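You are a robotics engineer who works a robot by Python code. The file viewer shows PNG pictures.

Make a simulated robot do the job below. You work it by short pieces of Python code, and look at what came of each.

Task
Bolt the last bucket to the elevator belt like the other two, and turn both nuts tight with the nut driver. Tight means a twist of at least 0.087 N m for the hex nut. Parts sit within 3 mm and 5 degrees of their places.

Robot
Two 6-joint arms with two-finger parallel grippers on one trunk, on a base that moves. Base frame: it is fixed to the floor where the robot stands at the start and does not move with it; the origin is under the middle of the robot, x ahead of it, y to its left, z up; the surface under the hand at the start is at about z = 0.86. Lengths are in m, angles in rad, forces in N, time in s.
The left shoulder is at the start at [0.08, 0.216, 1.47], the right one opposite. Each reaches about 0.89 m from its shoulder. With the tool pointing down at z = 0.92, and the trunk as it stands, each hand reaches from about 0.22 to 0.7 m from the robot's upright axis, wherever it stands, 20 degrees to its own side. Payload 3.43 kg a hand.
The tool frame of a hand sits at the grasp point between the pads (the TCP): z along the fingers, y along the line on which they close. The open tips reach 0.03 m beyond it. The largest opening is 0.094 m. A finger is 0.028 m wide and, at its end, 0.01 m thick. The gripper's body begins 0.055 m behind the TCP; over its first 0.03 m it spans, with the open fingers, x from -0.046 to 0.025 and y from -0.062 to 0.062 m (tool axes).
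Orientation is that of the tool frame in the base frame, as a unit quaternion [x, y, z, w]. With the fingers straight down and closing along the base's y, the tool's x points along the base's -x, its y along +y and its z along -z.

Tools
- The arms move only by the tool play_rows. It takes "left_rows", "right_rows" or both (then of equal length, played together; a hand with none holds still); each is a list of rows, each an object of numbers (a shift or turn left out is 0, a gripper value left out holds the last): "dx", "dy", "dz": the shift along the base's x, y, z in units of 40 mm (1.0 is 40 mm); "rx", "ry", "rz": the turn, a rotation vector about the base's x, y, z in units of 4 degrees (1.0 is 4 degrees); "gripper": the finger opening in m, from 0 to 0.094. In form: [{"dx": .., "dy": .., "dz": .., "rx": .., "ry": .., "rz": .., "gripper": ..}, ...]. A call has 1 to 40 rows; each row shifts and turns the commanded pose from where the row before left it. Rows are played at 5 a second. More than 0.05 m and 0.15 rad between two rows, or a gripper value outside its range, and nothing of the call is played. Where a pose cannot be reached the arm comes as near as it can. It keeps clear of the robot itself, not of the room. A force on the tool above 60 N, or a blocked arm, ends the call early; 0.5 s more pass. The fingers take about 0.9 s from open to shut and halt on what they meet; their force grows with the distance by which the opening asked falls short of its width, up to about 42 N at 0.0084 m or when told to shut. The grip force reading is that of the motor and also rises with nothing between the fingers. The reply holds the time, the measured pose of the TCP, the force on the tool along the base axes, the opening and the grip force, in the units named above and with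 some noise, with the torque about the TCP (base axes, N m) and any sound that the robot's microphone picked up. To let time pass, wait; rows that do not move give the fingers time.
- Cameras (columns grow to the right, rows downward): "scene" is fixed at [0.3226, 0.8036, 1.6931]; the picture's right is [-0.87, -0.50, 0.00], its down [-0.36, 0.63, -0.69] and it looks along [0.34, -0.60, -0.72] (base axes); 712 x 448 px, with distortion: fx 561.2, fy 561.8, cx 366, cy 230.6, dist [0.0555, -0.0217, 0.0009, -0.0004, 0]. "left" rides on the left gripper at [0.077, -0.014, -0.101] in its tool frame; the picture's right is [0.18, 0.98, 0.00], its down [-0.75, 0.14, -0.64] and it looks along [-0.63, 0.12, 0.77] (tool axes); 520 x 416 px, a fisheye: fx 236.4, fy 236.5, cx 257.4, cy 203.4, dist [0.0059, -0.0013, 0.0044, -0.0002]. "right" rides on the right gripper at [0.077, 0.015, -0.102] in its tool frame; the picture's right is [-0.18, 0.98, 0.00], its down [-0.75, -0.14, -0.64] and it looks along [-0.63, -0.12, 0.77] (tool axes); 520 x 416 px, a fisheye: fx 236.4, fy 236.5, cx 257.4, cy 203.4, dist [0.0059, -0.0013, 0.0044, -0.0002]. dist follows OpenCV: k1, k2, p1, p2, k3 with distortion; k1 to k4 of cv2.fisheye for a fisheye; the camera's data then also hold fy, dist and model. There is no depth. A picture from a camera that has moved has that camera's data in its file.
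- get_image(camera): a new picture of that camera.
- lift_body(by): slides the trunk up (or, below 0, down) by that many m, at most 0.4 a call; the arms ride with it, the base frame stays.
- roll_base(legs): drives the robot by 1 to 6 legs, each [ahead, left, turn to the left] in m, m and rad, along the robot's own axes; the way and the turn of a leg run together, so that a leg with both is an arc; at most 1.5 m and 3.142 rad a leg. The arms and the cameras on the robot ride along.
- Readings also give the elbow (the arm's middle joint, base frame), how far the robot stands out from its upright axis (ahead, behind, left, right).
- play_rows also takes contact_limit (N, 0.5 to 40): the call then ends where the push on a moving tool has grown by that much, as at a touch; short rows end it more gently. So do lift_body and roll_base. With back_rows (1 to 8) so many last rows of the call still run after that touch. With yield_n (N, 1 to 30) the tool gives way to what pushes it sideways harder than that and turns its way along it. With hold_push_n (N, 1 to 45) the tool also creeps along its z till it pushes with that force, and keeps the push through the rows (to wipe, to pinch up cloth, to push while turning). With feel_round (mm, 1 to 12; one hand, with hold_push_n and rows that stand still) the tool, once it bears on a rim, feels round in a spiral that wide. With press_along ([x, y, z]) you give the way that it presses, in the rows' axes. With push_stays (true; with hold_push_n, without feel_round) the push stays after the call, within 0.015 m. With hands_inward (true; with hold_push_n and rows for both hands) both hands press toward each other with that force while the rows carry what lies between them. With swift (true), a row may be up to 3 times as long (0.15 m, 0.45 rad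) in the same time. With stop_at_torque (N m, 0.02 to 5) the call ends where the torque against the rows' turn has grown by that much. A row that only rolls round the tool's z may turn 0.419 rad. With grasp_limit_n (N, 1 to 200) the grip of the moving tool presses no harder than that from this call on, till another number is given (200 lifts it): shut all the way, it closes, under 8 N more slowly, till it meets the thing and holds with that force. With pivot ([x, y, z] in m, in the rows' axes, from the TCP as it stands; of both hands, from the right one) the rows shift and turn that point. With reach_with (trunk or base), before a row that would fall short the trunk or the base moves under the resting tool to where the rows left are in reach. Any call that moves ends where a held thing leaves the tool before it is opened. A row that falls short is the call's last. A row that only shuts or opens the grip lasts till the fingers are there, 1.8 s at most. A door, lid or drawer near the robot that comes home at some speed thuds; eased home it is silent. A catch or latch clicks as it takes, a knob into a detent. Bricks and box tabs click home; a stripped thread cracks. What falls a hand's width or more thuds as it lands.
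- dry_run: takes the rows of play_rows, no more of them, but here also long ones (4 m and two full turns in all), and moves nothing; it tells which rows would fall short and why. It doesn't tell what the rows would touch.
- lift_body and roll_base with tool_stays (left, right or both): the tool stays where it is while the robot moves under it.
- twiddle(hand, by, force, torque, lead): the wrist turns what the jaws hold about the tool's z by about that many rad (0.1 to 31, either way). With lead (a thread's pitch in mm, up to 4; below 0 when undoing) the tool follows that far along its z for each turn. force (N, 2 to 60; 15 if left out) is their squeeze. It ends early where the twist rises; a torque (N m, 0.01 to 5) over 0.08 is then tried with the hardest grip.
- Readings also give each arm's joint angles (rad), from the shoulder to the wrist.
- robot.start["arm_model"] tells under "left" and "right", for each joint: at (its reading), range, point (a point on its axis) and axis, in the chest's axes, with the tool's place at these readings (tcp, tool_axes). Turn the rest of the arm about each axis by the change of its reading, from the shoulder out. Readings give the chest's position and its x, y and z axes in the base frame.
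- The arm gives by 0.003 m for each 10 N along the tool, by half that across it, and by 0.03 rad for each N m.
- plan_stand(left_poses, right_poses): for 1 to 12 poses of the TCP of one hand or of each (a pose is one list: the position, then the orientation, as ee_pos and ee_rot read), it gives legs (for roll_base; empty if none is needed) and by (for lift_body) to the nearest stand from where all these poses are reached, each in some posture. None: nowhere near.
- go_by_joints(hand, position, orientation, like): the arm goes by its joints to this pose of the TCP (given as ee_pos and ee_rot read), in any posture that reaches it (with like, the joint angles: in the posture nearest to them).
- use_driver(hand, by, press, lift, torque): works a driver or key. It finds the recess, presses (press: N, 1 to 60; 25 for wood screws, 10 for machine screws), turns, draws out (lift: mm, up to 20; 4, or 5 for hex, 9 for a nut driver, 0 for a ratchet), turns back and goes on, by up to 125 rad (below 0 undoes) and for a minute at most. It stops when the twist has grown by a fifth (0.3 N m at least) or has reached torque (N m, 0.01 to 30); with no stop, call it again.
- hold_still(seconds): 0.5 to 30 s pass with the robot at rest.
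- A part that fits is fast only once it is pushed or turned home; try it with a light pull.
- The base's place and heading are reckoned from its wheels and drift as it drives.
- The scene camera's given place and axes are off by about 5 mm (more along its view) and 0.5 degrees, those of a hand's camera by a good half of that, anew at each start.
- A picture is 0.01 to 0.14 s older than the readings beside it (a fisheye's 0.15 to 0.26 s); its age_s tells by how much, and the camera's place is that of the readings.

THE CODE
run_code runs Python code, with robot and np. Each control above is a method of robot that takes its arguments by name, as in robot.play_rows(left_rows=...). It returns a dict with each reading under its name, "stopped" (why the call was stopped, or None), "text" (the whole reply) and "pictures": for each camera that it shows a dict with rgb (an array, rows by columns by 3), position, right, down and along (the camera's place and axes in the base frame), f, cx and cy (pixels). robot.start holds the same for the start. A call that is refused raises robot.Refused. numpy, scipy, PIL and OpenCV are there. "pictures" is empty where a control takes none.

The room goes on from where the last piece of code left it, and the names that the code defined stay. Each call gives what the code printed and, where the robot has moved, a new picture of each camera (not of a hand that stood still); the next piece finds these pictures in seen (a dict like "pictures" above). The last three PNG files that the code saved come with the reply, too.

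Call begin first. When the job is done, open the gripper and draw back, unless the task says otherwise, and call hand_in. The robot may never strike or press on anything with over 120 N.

Request:
begin()

```text
The code runs in /workdir/runs/start0.
time: 0.0
left_ee_pos: [0.4565, 0.285, 0.9989]
left_ee_rot: [0.001, 1.0, 0.0, 0.0]
left_wrist_force: [0.7, -0.1, -0.6]
left_wrist_torque: [0.0, 0.03, -0.03]
left_opening: 0.0938
left_gripper_force: 0.0
left_joint angles: [0.18, 0.113, 0.0, 1.864, 0.0, -1.976, -0.182]
left_elbow: [0.1562, 0.2294, 1.1149]
right_ee_pos: [0.3858, -0.0613, 0.9998]
right_ee_rot: [0.0, 1.0, 0.001, 0.0]
right_wrist_force: [0.2, 0.4, 0.1]
right_wrist_torque: [0.0, 0.0, 0.0]
right_opening: 0.094
right_gripper_force: 0.1
right_joint angles: [-0.468, 0.0, 0.0, 1.998, 0.002, -1.997, 0.469]
right_elbow: [0.1111, -0.2006, 1.1071]
trunk travel left (down, up): [-0.801, 0.039]
robot x, y, heading: [-0.0004, 0.001, -0.003]
stands out: [0.504, 0.332, 0.347, 0.309]
chest position: [0.0009, 0.0003, 1.4685]
chest axes: [[1.0, 0.0, -0.0002], [0.0, 1.0, 0.0], [0.0002, 0.0, 1.0]]
at 0 s; pictures: scene, right, left
```

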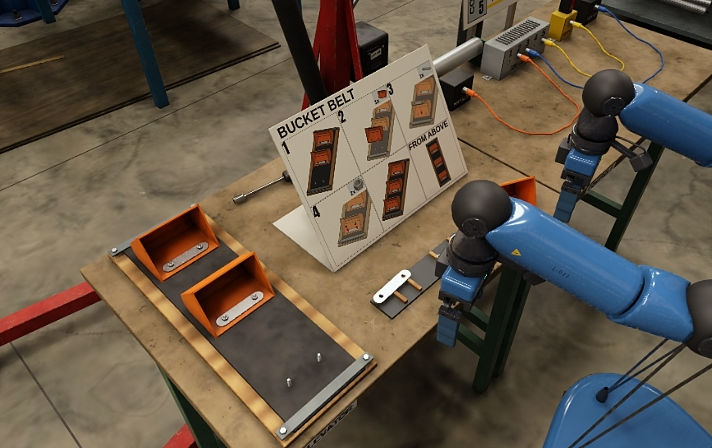

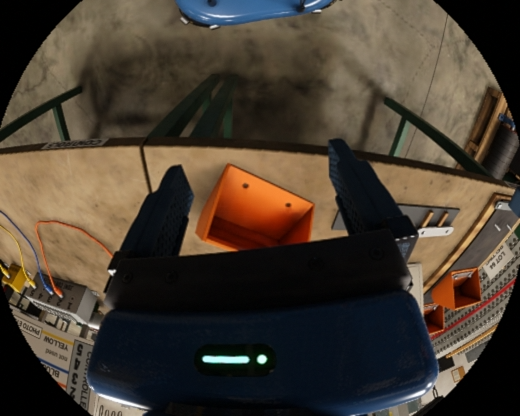

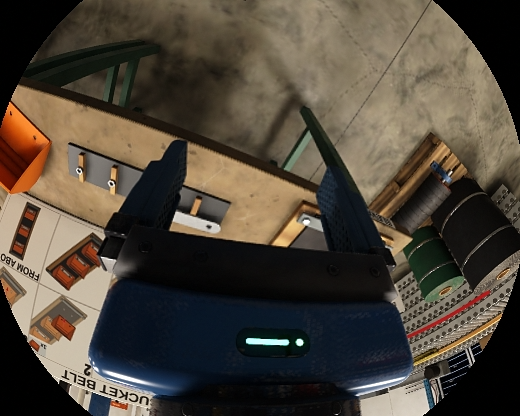

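```python
import numpy as np, cv2, json
from PIL import Image
S=robot.start
print(S.keys())
for k,p in S['pictures'].items():
    print(k,{a:(b if a!='rgb' else b.shape) for a,b in p.items()})
print(S['arm_model'])
def save(rgb,name,box=None,s=3):
    im=Image.fromarray(rgb)
    if box: im=im.crop(box)
    im=im.resize((int(im.width*s),int(im.height*s)),Image.LANCZOS)
    im.save(name)
sc=S['pictures']['scene']['rgb']
save(sc,'a.png',(260,35,480,280),5)
save(sc,'b.png',(70,170,400,448),4)
save(sc,'c.png',(200,130,560,340),4)
```

```text
dict_keys(['stopped', 'text', 'time', 'left_ee_pos', 'left_ee_rot', 'left_wrist_force', 'left_wrist_torque', 'left_opening', 'left_gripper_force', 'left_joint angles', 'left_elbow', 'right_ee_pos', 'right_ee_rot', 'right_wrist_force', 'right_wrist_torque', 'right_opening', 'right_gripper_force', 'right_joint angles', 'right_elbow', 'trunk travel left (down, up)', 'robot x, y, heading', 'stands out', 'chest position', 'chest axes', 'pictures', 'arm_model'])
scene {'position': array([0.3226, 0.8036, 1.6931]), 'right': array([-0.8672, -0.498 ,  0.    ]), 'down': array([-0.3597,  0.6265, -0.6914]), 'along': array([ 0.3443, -0.5996, -0.7224]), 'f': 561.2, 'cx': 366.0, 'cy': 230.6, 'fy': 561.8, 'dist': array([ 0.0555, -0.0217,  0.0009, -0.0004,  0.    ]), 'model': 'radial', 'age_s': 0.029, 'rgb': (448, 712, 3)}
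right {'position': array([ 0.309 , -0.0462,  1.1008]), 'right': array([0.1852, 0.9827, 0.0023]), 'down': array([ 0.753 , -0.1434,  0.6422]), 'along': array([ 0.6315, -0.1172, -0.7665]), 'f': 236.4, 'cx': 257.4, 'cy': 203.4, 'fy': 236.5, 'dist': array([ 0.0059, -0.0013,  0.0044, -0.0002]), 'model': 'fisheye', 'age_s': 0.246, 'rgb': (416, 520, 3)}
left {'position': array([0.3802, 0.2701, 1.1002]), 'right': array([-1.843e-01,  9.829e-01,  3.000e-04]), 'down': array([0.7528, 0.1409, 0.643 ]), 'along': array([ 0.6319,  0.1188, -0.7659]), 'f': 236.4, 'cx': 257.4, 'cy': 203.4, 'fy': 236.5, 'dist': array([ 0.0059, -0.0013,  0.0044, -0.0002]), 'model': 'fisheye', 'age_s': 0.234, 'rgb': (416, 520, 3)}
{'left': {'at': [0.18029, 0.1131, 0.0, 1.86331, -0.00017, -1.97641, -0.18082], 'range': [[-1.8675, 1.8675], [-1.15192, 2.16421], [0.0, 0.0], [0.03491, 2.56563], [-2.86234, 2.86234], [-2.00713, 2.00713], [-3.00197, 3.00197]], 'point': [[0.0797, 0.2156, 0.1021], [0.0797, 0.2156, 0.0002], [0.0918, 0.2178, -0.1078], [0.1563, 0.2295, -0.3557], [0.2625, 0.2489, -0.3496], [0.4577, 0.2845, -0.2643], [0.4577, 0.2845, -0.3343]], 'axis': [[-0.0002, 0.0, 1.0], [0.1793, -0.9838, 0.0], [0.0, 0.0, 0.0], [0.1793, -0.9838, 0.0], [-0.9038, -0.1648, -0.3949], [0.1794, -0.9838, -0.0002], [-0.0003, -0.0003, 1.0]], 'slides': [False, False, False, False, False, False, False], 'tcp': [0.4577, 0.2845, -0.4693], 'tool_axes': [[-1.0, 0.0005, -0.0003], [0.0005, 1.0, 0.0003], [0.0003, 0.0003, -1.0]]}, 'right': {'at': [-0.46705, -0.00035, 0.0, 1.99893, 0.00105, -1.99735, 0.4688], 'range': [[-1.8675, 1.8675], [-1.15192, 2.16421], [0.0, 0.0], [0.03491, 2.56563], [-2.86234, 2.86234], [-2.00713, 2.00713], [-3.00197, 3.00197]], 'point': [[0.0797, -0.2157, 0.1021], [0.0797, -0.2157, 0.0002], [0.0797, -0.2157, -0.1085],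 [0.1128, -0.1991, -0.3622], [0.209, -0.1505, -0.3537], [0.3844, -0.0621, -0.2641], [0.3845, -0.062, -0.3341]], 'axis': [[0.0002, 0.0, -1.0], [0.4502, -0.8929, 0.0], [0.0, 0.0, 0.0], [0.4502, -0.8929, 0.0], [0.8123, 0.4096, 0.4151], [0.4506, -0.8927, -0.0009], [0.001, 0.0015, -1.0]], 'slides': [False, False, False, False, False, False, False], 'tcp': [0.3847, -0.0618, -0.4691], 'tool_axes': [[-1.0, 0.0014, -0.001], [0.0014, 1.0, 0.0015], [0.001, 0.0015, -1.0]]}}
at 0 s; pictures: a.png, b.png, c.png
```

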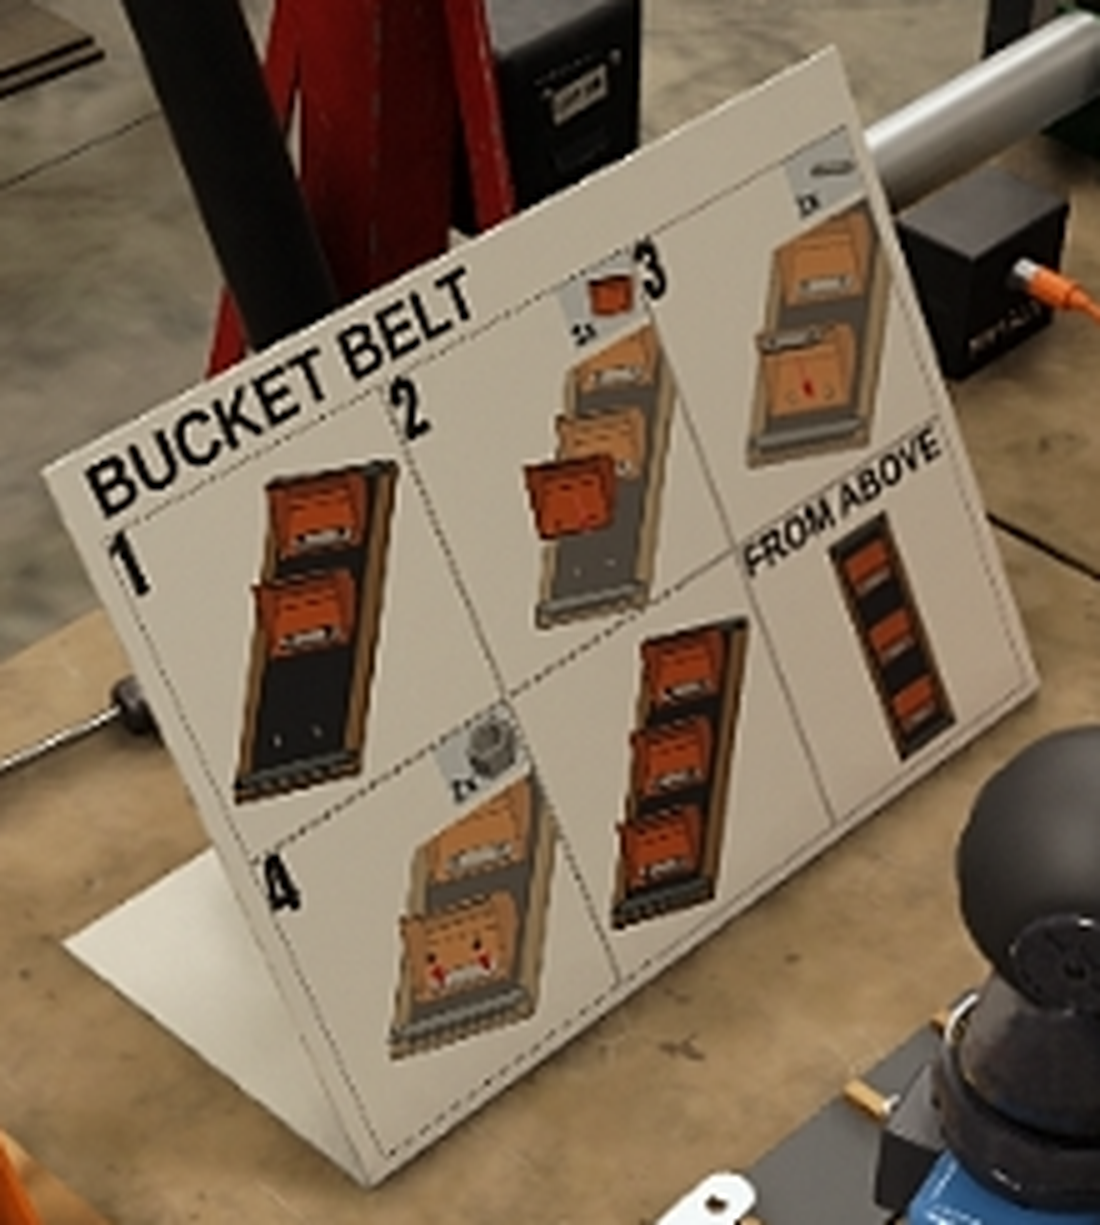

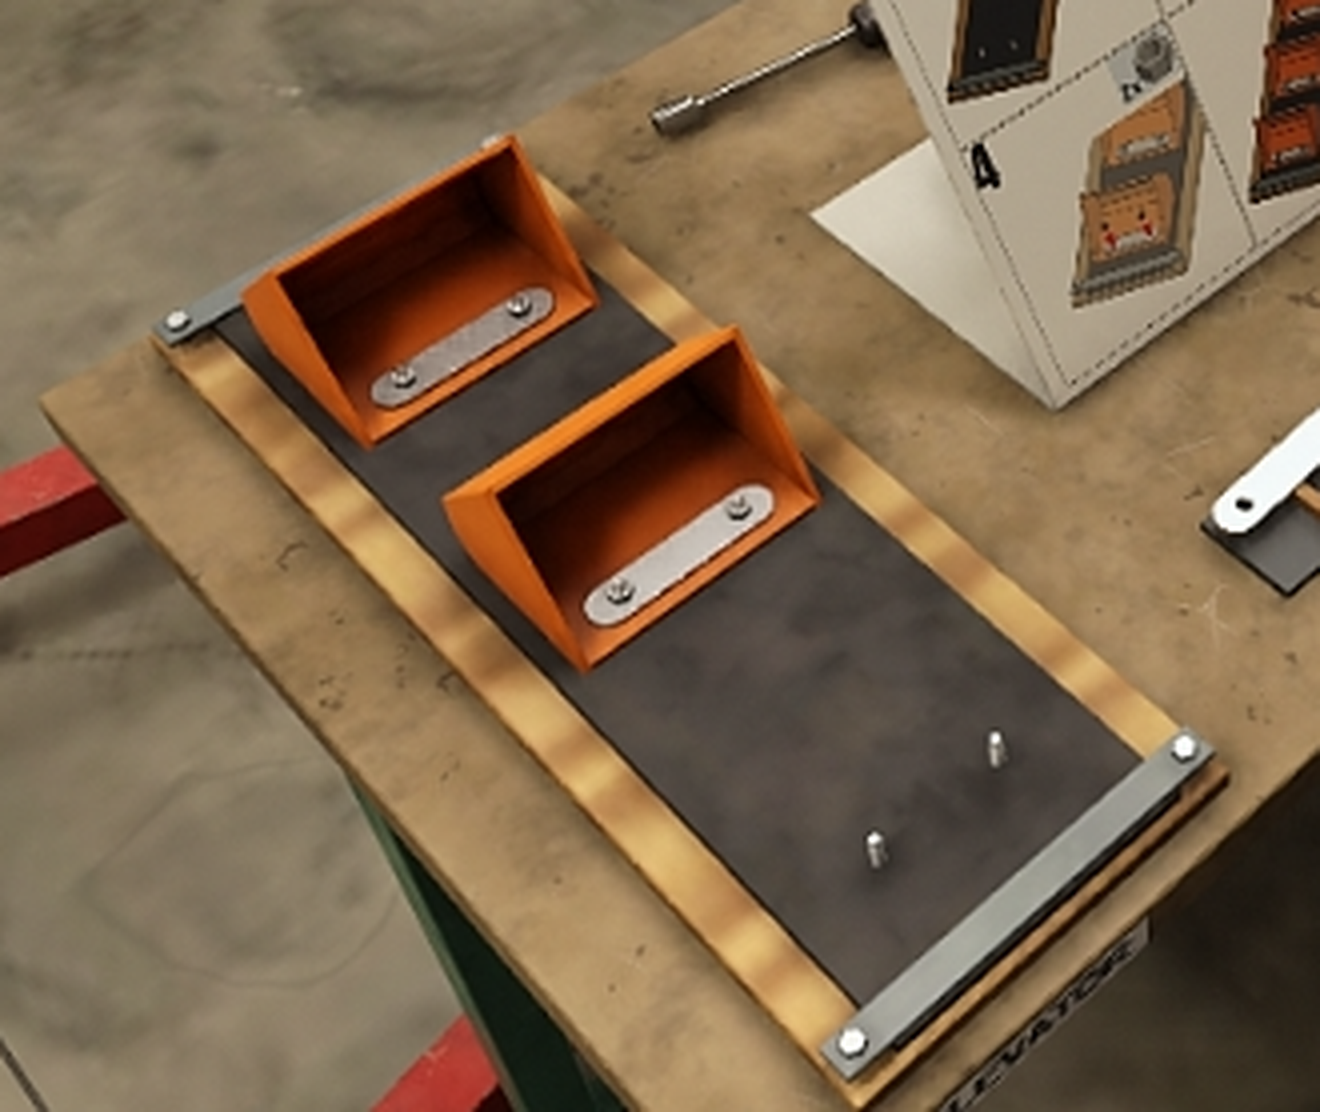

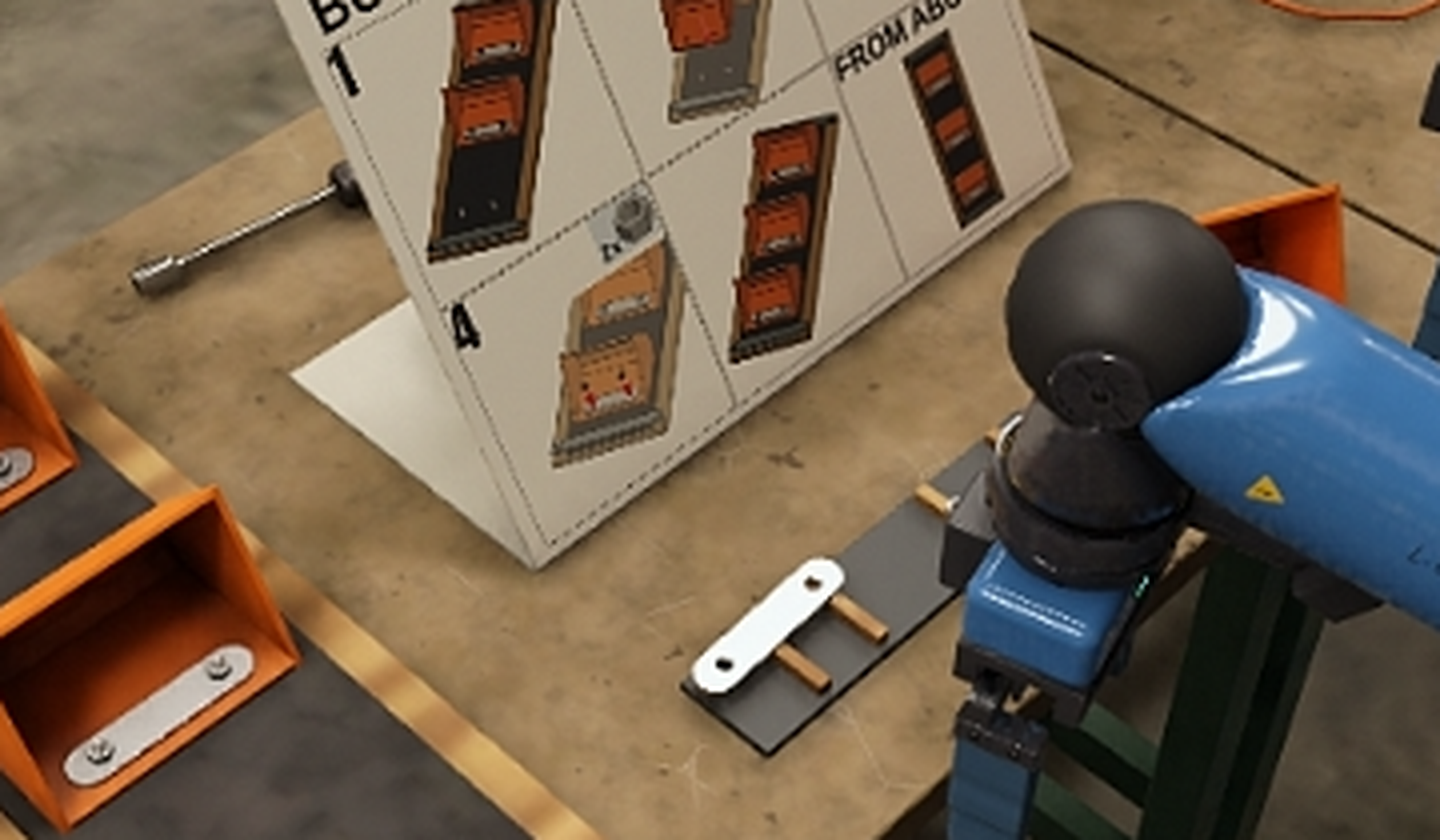

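```python
from scipy.spatial.transform import Rotation as Rot
def camR(p): return np.array([p['right'],p['down'],p['along']]).T
def Kmat(p): return np.array([[p['f'],0,p['cx']],[0,p.get('fy',p['f']),p['cy']],[0,0,1.]])
def ray(p,u,v):
    pts=np.array([[[u,v]]],float)
    if p['model']=='fisheye':
        x=(u-p['cx'])/p['f'];y=(v-p['cy'])/p['fy'];td=np.hypot(x,y);k=p['dist'];t=td
        for _ in range(20):
            t=td/(1+k[0]*t**2+k[1]*t**4+k[2]*t**6+k[3]*t**8)
        d=np.array([x/max(td,1e-9)*np.sin(t),y/max(td,1e-9)*np.sin(t),np.cos(t)])
    else:
        x,y=cv2.undistortPoints(pts,Kmat(p),np.array(p['dist']))[0,0]; d=np.array([x,y,1.])
    d=camR(p)@d
    return d/np.linalg.norm(d)
def onz(p,u,v,z):
    d=ray(p,u,v);o=np.array(p['position']);return o+d*(z-o[2])/d[2]
def proj(p,X):
    X=np.atleast_2d(np.array(X,float));c=(X-p['position'])@camR(p)
    if p['model']=='fisheye':
        r=np.hypot(c[:,0],c[:,1]);t=np.arctan2(r,c[:,2]);k=p['dist']
        td=t*(1+k[0]*t**2+k[1]*t**4+k[2]*t**6+k[3]*t**8)
        r=np.maximum(r,1e-12)
        uv=np.stack([p['cx']+p['f']*td*c[:,0]/r,p['cy']+p['fy']*td*c[:,1]/r],1)
    else:
        uv=cv2.projectPoints(c,np.zeros(3),np.zeros(3),Kmat(p),np.array(p['dist']))[0][:,0]
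    return uv if len(uv)>1 else uv[0]
def tri(obs):
    A=np.zeros((3,3));b=np.zeros(3)
    for p,u,v in obs:
        d=ray(p,u,v);M=np.eye(3)-np.outer(d,d);A+=M;b+=M@np.array(p['position'])
    X=np.linalg.solve(A,b)
    return X,[np.round(proj(p,X)-[u,v],1) for p,u,v in obs]
def ortho(p,z,x0,x1,y0,y1,res=0.0005,name=None,grid=0.02):
    # top view: up = +x, left=+y
    xs=np.arange(x1,x0,-res);ys=np.arange(y1,y0,-res)
    Y,X=np.meshgrid(ys,xs)
    P=np.stack([X.ravel(),Y.ravel(),np.full(X.size,z)],1)
    uv=proj(p,P).astype(np.float32)
    im=cv2.remap(p['rgb'],uv[:,0].reshape(X.shape),uv[:,1].reshape(X.shape),cv2.INTER_CUBIC)
    im=np.ascontiguousarray(im)
    if grid:
        for x in np.arange(np.ceil(x0/grid)*grid,x1,grid):
            r=int(round((x1-x)/res));cv2.line(im,(0,r),(12,r),(0,255,255),1);cv2.putText(im,'%.3f'%x,(14,r+4),0,0.4,(0,255,255),1)
        for y in np.arange(np.ceil(y0/grid)*grid,y1,grid):
            c=int(round((y1-y)/res));cv2.line(im,(c,0),(c,12),(0,255,255),1);cv2.putText(im,'%.3f'%y,(c-18,24),0,0.35,(0,255,255),1)
        for x in np.arange(np.ceil(x0/grid)*grid,x1,grid):
            for y in np.arange(np.ceil(y0/grid)*grid,y1,grid):
                cv2.circle(im,(int(round((y1-y)/res)),int(round((x1-x)/res))),1,(0,255,255),-1)
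    if name: Image.fromarray(im).save(name)
    return im
np.set_printoptions(precision=4,suppress=True)
P0=S['pictures']
sc0=P0['scene']
for n,(u,v) in dict(stud1=(289,386),stud2=(319,361),plateh1=(380.8,296),plateh2=(403.2,275.7),sock=(236,200),handle=(287,176),boardL=(335,272),boardR=(467,173),corner=(80,270)).items():
    print(n,onz(sc0,u,v,0.86),onz(sc0,u,v,0.88))
ortho(sc0,0.86,0.3,1.2,-0.4,0.9,0.001,'a.png',0.1)
save(P0['left']['rgb'],'b.png',None,2.5)
save(P0['right']['rgb'],'c.png',None,2.5)
```

```text
stud1 [0.6546 0.4755 0.86  ] [0.6467 0.4834 0.88  ]
stud2 [0.6375 0.4134 0.86  ] [0.6299 0.4228 0.88  ]
plateh1 [0.6128 0.2434 0.86  ] [0.6058 0.2568 0.88  ]
plateh2 [0.5989 0.1799 0.86  ] [0.5923 0.1949 0.88  ]
sock [1.0088 0.1726 0.86  ] [0.9923 0.1878 0.88  ]
handle [0.9597 0.053  0.86  ] [0.9444 0.071  0.88  ]
boardL [0.7166 0.237  0.86  ] [0.7071 0.2506 0.88  ]
boardR [ 0.6107 -0.1593  0.86  ] [ 0.6038 -0.1362  0.88  ]
corner [1.1399 0.4726 0.86  ] [1.1203 0.4805 0.88  ]
at 0 s; pictures: a.png, b.png, c.png
```

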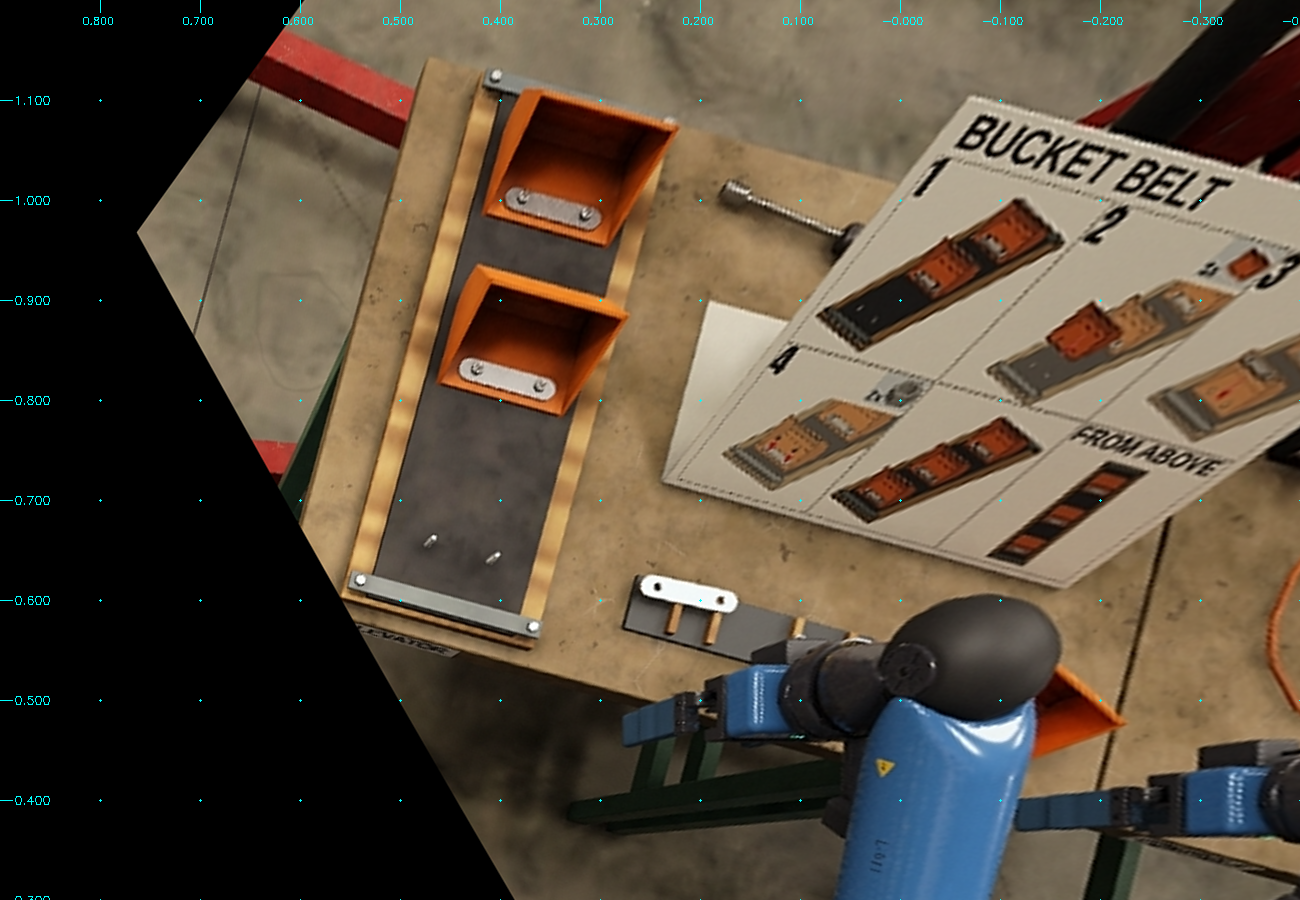

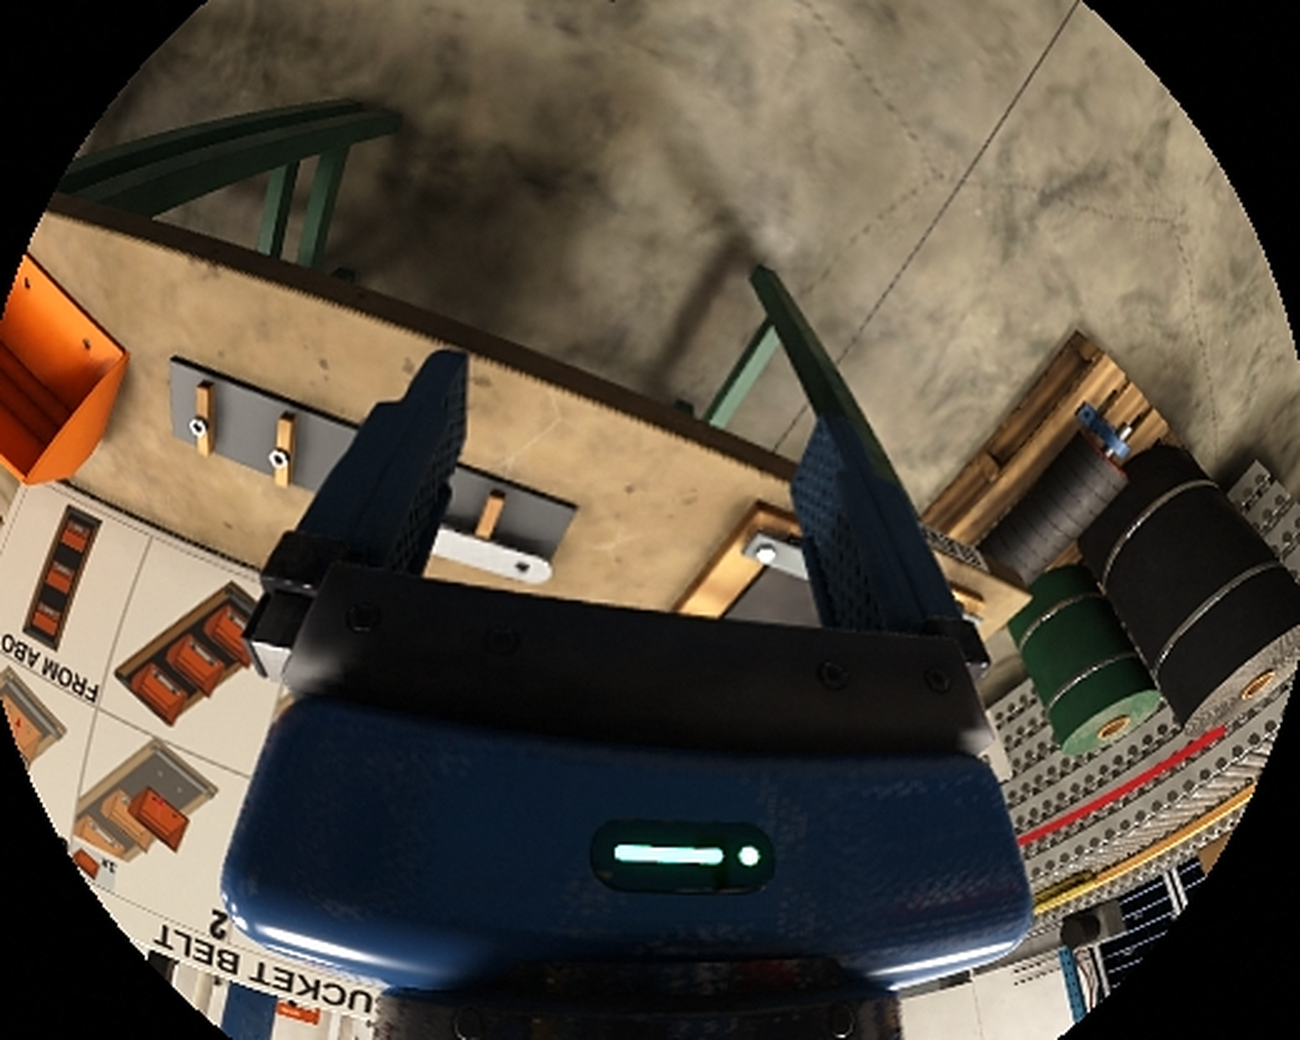

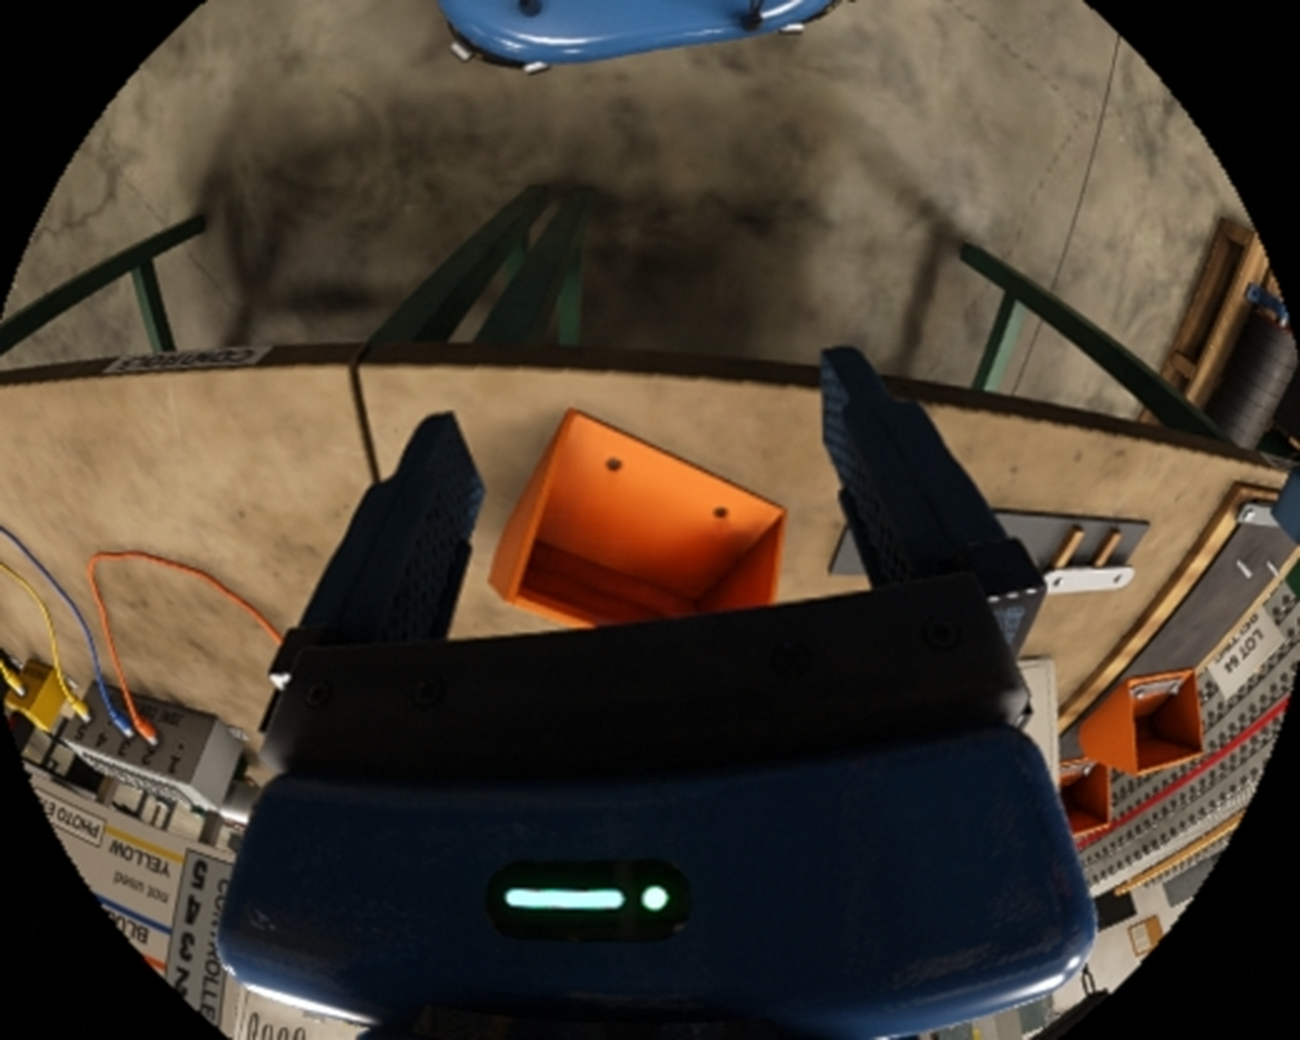

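```python
last=dict(S)
def upd(r):
    global last
    for k,v in r.items():
        if k!='pictures': last[k]=v
    return r
def pose(h): return np.array(last[h+'_ee_pos'],float),Rot.from_quat(last[h+'_ee_rot'])
RD=Rot.from_quat([0,1,0,0])
def Rz(deg): return Rot.from_euler('z',deg,degrees=True)
def down(yaw,pitch=0,roll=0):
    # yaw about base z; pitch>0: fingers point forward (away), about the tool's closing axis
    return Rz(yaw)*Rot.from_euler('y',-pitch,degrees=True)*Rot.from_euler('x',roll,degrees=True)*RD
def mkrows(dp,rv,n,g=None):
    row=dict(dx=dp[0]/n/0.04,dy=dp[1]/n/0.04,dz=dp[2]/n/0.04,rx=rv[0]/n/np.radians(4),ry=rv[1]/n/np.radians(4),rz=rv[2]/n/np.radians(4))
    row={k:float(v) for k,v in row.items()}
    if g is not None: row['gripper']=float(g)
    return [dict(row) for _ in range(n)]
def brief(r,h):
    p=np.array(r[h+'_ee_pos']);R=Rot.from_quat(r[h+'_ee_rot'])
    print(h,'t%.1f'%r['time'],'pos',p,'z',R.apply([0,0,1]).round(3),'y',R.apply([0,1,0]).round(3),'F',r[h+'_wrist_force'],'T',r[h+'_wrist_torque'],'op',r[h+'_opening'],'gf',r[h+'_gripper_force'],'stop:',r['stopped'])
def rowsto(h,p=None,R=None,g=None,step=0.025,astep=0.1,nmin=1):
    p0,R0=pose(h)
    dp=np.zeros(3) if p is None else np.array(p,float)-p0
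    rv=np.zeros(3) if R is None else (R*R0.inv()).as_rotvec()
    n=int(max(nmin,np.ceil(np.linalg.norm(dp)/step),np.ceil(np.linalg.norm(rv)/astep)))
    return mkrows(dp,rv,n,g)
def play(h,rows,q=False,**kw):
    r=None
    for i in range(0,len(rows),40):
        r=upd(robot.play_rows(**{h+'_rows':rows[i:i+40]},**kw))
        if r['stopped']: break
    if not q: brief(r,h)
    return r
def move(h,p=None,R=None,g=None,step=0.025,astep=0.1,nmin=1,q=False,**kw):
    return play(h,rowsto(h,p,R,g,step,astep,nmin),q=q,**kw)
def rel(h,dp,rv=(0,0,0),n=None,g=None,step=0.02,q=False,**kw):
    dp=np.array(dp,float);rv=np.array(rv,float)
    if n is None: n=int(max(1,np.ceil(np.linalg.norm(dp)/step),np.ceil(np.linalg.norm(rv)/0.1)))
    return play(h,mkrows(dp,rv,n,g),q=q,**kw)
def dry(h,p=None,R=None):
    r=robot.dry_run(**{h+'_rows':rowsto(h,p,R,None,0.045,0.14)});print(r['text']);return r
def pic(c):
    r=robot.get_image(camera=c);upd(r)
    return r['pictures'][c]
# board top corner
o=sc0['position'];d=ray(sc0,270,129)
a=np.array([0.7166,0.237]);nrm=np.array([0.258,0.966])
t=((a-o[:2])@nrm)/(d[:2]@nrm);print('board top left',o+t*d)
r=move('left',[0.50,0.27,1.04],down(-15))
print(r['text'])
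```

```text
board top left [0.8592 0.1989 1.1173]
left t0.9 pos [0.4813 0.2781 1.0196] z [ 0.006  0.004 -1.   ] y [0.132 0.991 0.004] F [-0.3, 0.7, -0.6] T [-0.02, 0.0, 0.0] op 0.0938 gf 0.0 stop: None
time: 0.9
left_ee_pos: [0.4813, 0.2781, 1.0196]
left_ee_rot: [0.066, 0.998, 0.002, 0.003]
left_wrist_force: [-0.3, 0.7, -0.6]
left_wrist_torque: [-0.02, 0.0, 0.0]
left_opening: 0.0938
left_gripper_force: 0.0
left_joint angles: [0.152, 0.182, 0.0, 1.834, -0.003, -2.011, -0.283]
left_elbow: [0.1782, 0.2315, 1.1184]
left hand out of reach, approached as far as the arm can: row 2 (row 2: joint 5 at its end (1 is at the shoulder); short by 0.011 m and 0.052 rad)
right_ee_pos: [0.3859, -0.0612, 0.9996]
right_ee_rot: [0.0, 1.0, 0.001, 0.0]
right_wrist_force: [0.3, 0.2, 0.0]
right_wrist_torque: [-0.04, 0.01, 0.02]
right_opening: 0.094
right_gripper_force: 0.0
right_joint angles: [-0.466, 0.0, 0.0, 1.998, 0.002, -1.997, 0.469]
right_elbow: [0.1111, -0.2006, 1.1071]
left joints allow a turn about the tool's z of: [2.618, -3.142]
trunk travel left (down, up): [-0.801, 0.039]
robot x, y, heading: [-0.0004, 0.001, -0.003]
stands out: [0.528, 0.332, 0.341, 0.309]
chest position: [0.0007, 0.0003, 1.4685]
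chest axes: [[1.0, 0.0, 0.0], [0.0, 1.0, -0.0001], [0.0, 0.0001, 1.0]]
at 1 s; pictures: scene, left
```

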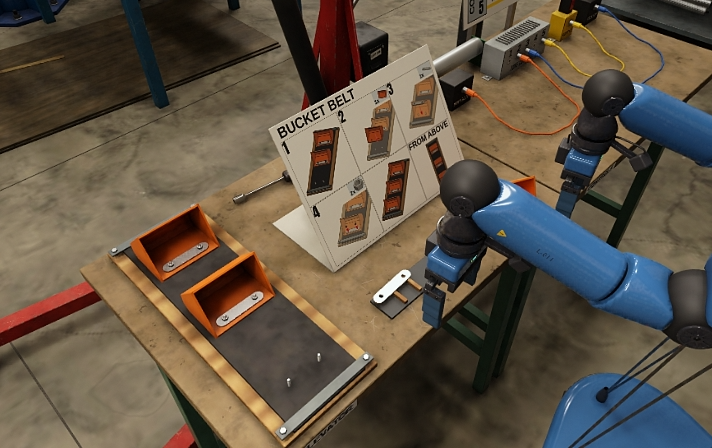

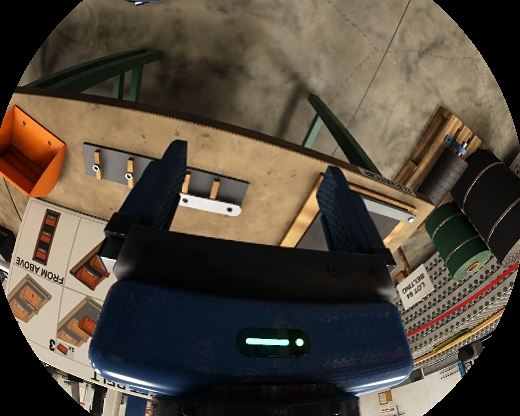

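```python
from scipy.optimize import least_squares
AM=S['arm_model']
def fk(h,q,full=False):
    m=AM[h];R=np.eye(3);t=np.zeros(3);pts=[]
    for i in range(7):
        ax=np.array(m['axis'][i]);pt=np.array(m['point'][i])
        pts.append(R@pt+t)
        if np.linalg.norm(ax)<0.5: continue
        Ri=Rot.from_rotvec(ax/np.linalg.norm(ax)*(q[i]-m['at'][i])).as_matrix()
        t=R@(pt-Ri@pt)+t;R=R@Ri
    p=R@np.array(m['tcp'])+t;Rt=R@np.array(m['tool_axes']).T
    return (p,Rt,pts) if full else (p,Rt)
IDX=[0,1,3,4,5,6]
def chest(): return np.array(last['chest position']),np.array(last['chest axes']).T
def ik(h,p,R,q0=None,ch=None):
    cp,cR=ch if ch is not None else chest()
    pl=cR.T@(np.array(p)-cp);Rl=cR.T@R.as_matrix()
    rg=np.array(AM[h]['range'])[IDX]
    q0=np.array(last[h+'_joint angles'] if q0 is None else q0,float)
    def f(x):
        q=np.zeros(7);q[IDX]=x;pp,RR=fk(h,q)
        return np.r_[pp-pl,0.3*Rot.from_matrix(RR@Rl.T).as_rotvec()]
    s=least_squares(f,np.clip(q0[IDX],rg[:,0]+1e-4,rg[:,1]-1e-4),bounds=(rg[:,0],rg[:,1]))
    q=np.zeros(7);q[IDX]=s.x
    return q,np.linalg.norm(s.fun)
def mkchest(x,y,hd,z): return np.array([x,y,z]),Rz(hd).as_matrix()
ch=mkchest(0,0,0,1.4685)
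for z in [0.88,0.92,1.0,1.05,1.1,1.15,1.2,1.25]:
    ok=[round(r,2) for r in np.arange(0.15,0.8,0.025) if ik('left',[0.08+r,0.216,z],RD,ch=ch)[1]<1e-3]
    print(z,(ok[0],ok[-1]) if ok else None)
```

```text
0.88 (np.float64(0.15), np.float64(0.55))
0.92 (np.float64(0.15), np.float64(0.57))
1.0 (np.float64(0.15), np.float64(0.62))
1.05 (np.float64(0.5), np.float64(0.65))
1.1 (np.float64(0.57), np.float64(0.65))
1.15 (np.float64(0.6), np.float64(0.68))
1.2 (np.float64(0.65), np.float64(0.68))
1.25 (np.float64(0.65), np.float64(0.68))
at 1 s; pictures: none, as the robot has not moved
```

```python
V={}
r=move('left',[0.55,0.36,1.01],down(-15,10))
r=move('left',[0.64,0.44,1.0],down(-15,10))
V['s1']=pic('left');V['sc1']=pic('scene')
save(V['s1']['rgb'],'a.png',None,2.5)
r=move('left',[0.69,0.43,1.01],down(-15,35))
V['s2']=pic('left')
save(V['s2']['rgb'],'b.png',None,2.5)
```

```text
left t2.5 pos [0.5495 0.3581 1.0088] z [ 0.165 -0.044 -0.985] y [0.259 0.966 0.   ] F [-0.6, 0.0, 0.0] T [-0.01, 0.01, 0.0] op 0.0938 gf 0.0 stop: None
left t4.0 pos [0.6388 0.4414 1.    ] z [ 0.172 -0.051 -0.984] y [ 0.259  0.966 -0.004] F [-0.1, -0.1, -0.9] T [-0.02, 0.0, 0.02] op 0.0938 gf 0.1 stop: None
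left t5.4 pos [0.6919 0.4303 1.0113] z [ 0.547 -0.147 -0.824] y [ 0.26   0.966 -0.   ] F [0.1, -0.8, -0.4] T [0.05, -0.03, -0.01] op 0.0938 gf 0.0 stop: None
at 5 s; pictures: scene, left, a.png, b.png
```

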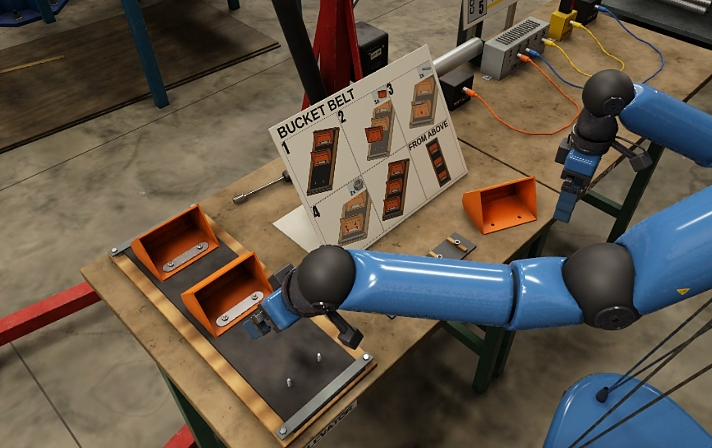

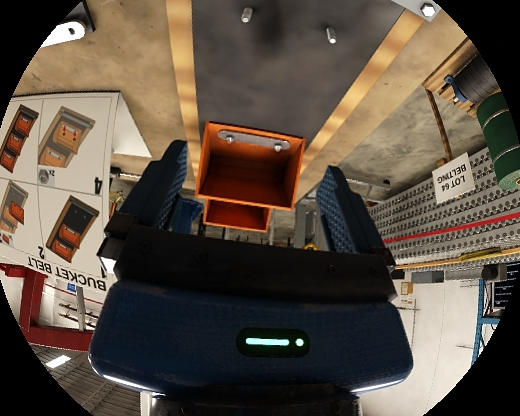

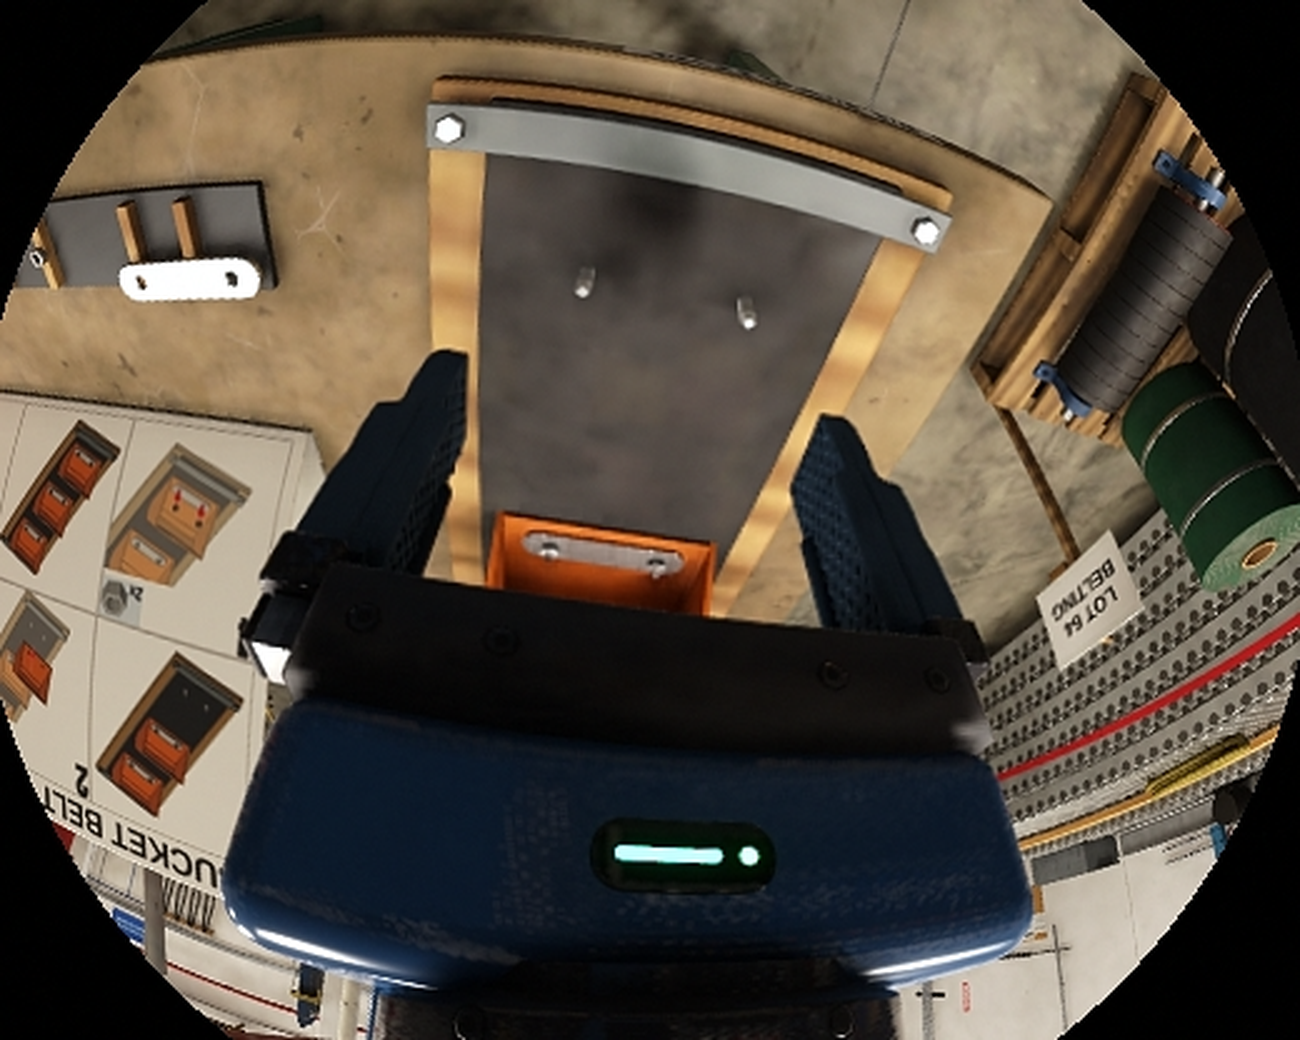

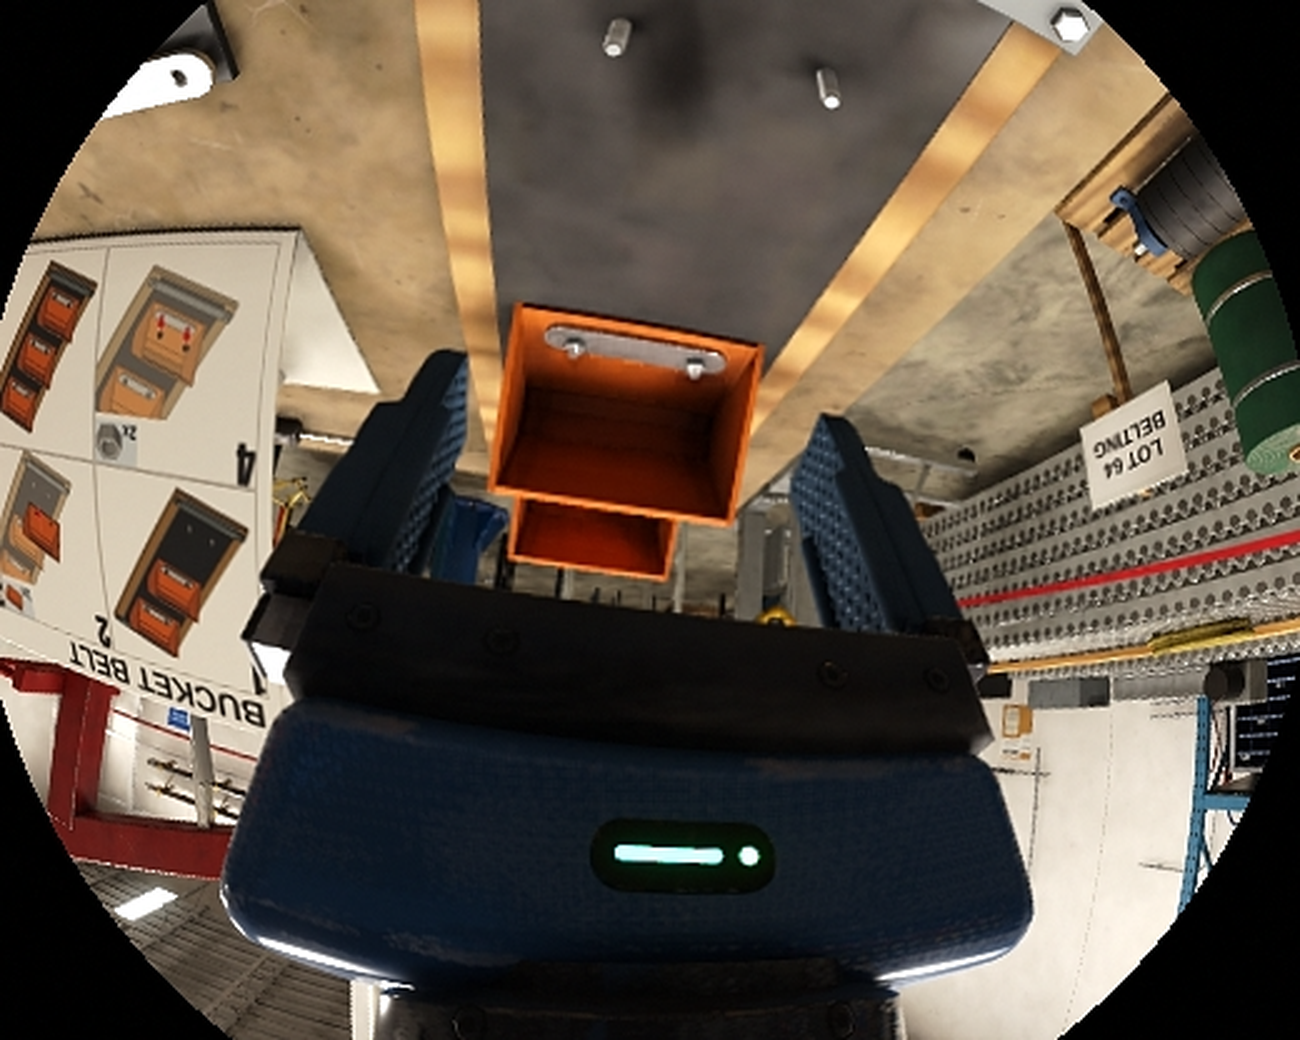

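```python
def zoom(p,box,s=8,name=None,marks=None,gam=1.0,tick=10):
    rgb=p['rgb'] if isinstance(p,dict) else p
    x0,y0,x1,y1=[int(b) for b in box]
    M=np.array([[s,0,-x0*s],[0,s,-y0*s]],float)  # pixel centre (u,v) -> ((u-x0)*s,(v-y0)*s)
    im=cv2.warpAffine(np.ascontiguousarray(rgb),M,(int((x1-x0)*s),int((y1-y0)*s)),flags=cv2.INTER_CUBIC)
    if gam!=1: im=(255*(im/255.)**gam).astype(np.uint8)
    for u in range(int(np.ceil(x0/tick)*tick),x1,tick):
        c=int((u-x0)*s);cv2.line(im,(c,0),(c,8),(0,255,255),1);cv2.putText(im,str(u),(c-12,20),0,0.4,(0,255,255),1)
    for v in range(int(np.ceil(y0/tick)*tick),y1,tick):
        c=int((v-y0)*s);cv2.line(im,(0,c),(8,c),(0,255,255),1);cv2.putText(im,str(v),(10,c+4),0,0.4,(0,255,255),1)
    if marks is not None:
        for u,v in np.atleast_2d(marks):
            cv2.circle(im,(int(round((u-x0)*s)),int(round((v-y0)*s))),2,(0,255,0),-1)
    if name: Image.fromarray(im).save(name)
    return im
V['sc2']=seen['scene']
zoom(V['s2'],(180,110,320,240),8,'a.png',gam=0.7)
zoom(sc0,(120,190,290,345),7,'b.png',gam=0.7)
zoom(V['sc2'],(420,165,560,275),8,'c.png',gam=0.7)
```

```text
at 5 s; pictures: a.png, b.png, c.png
```

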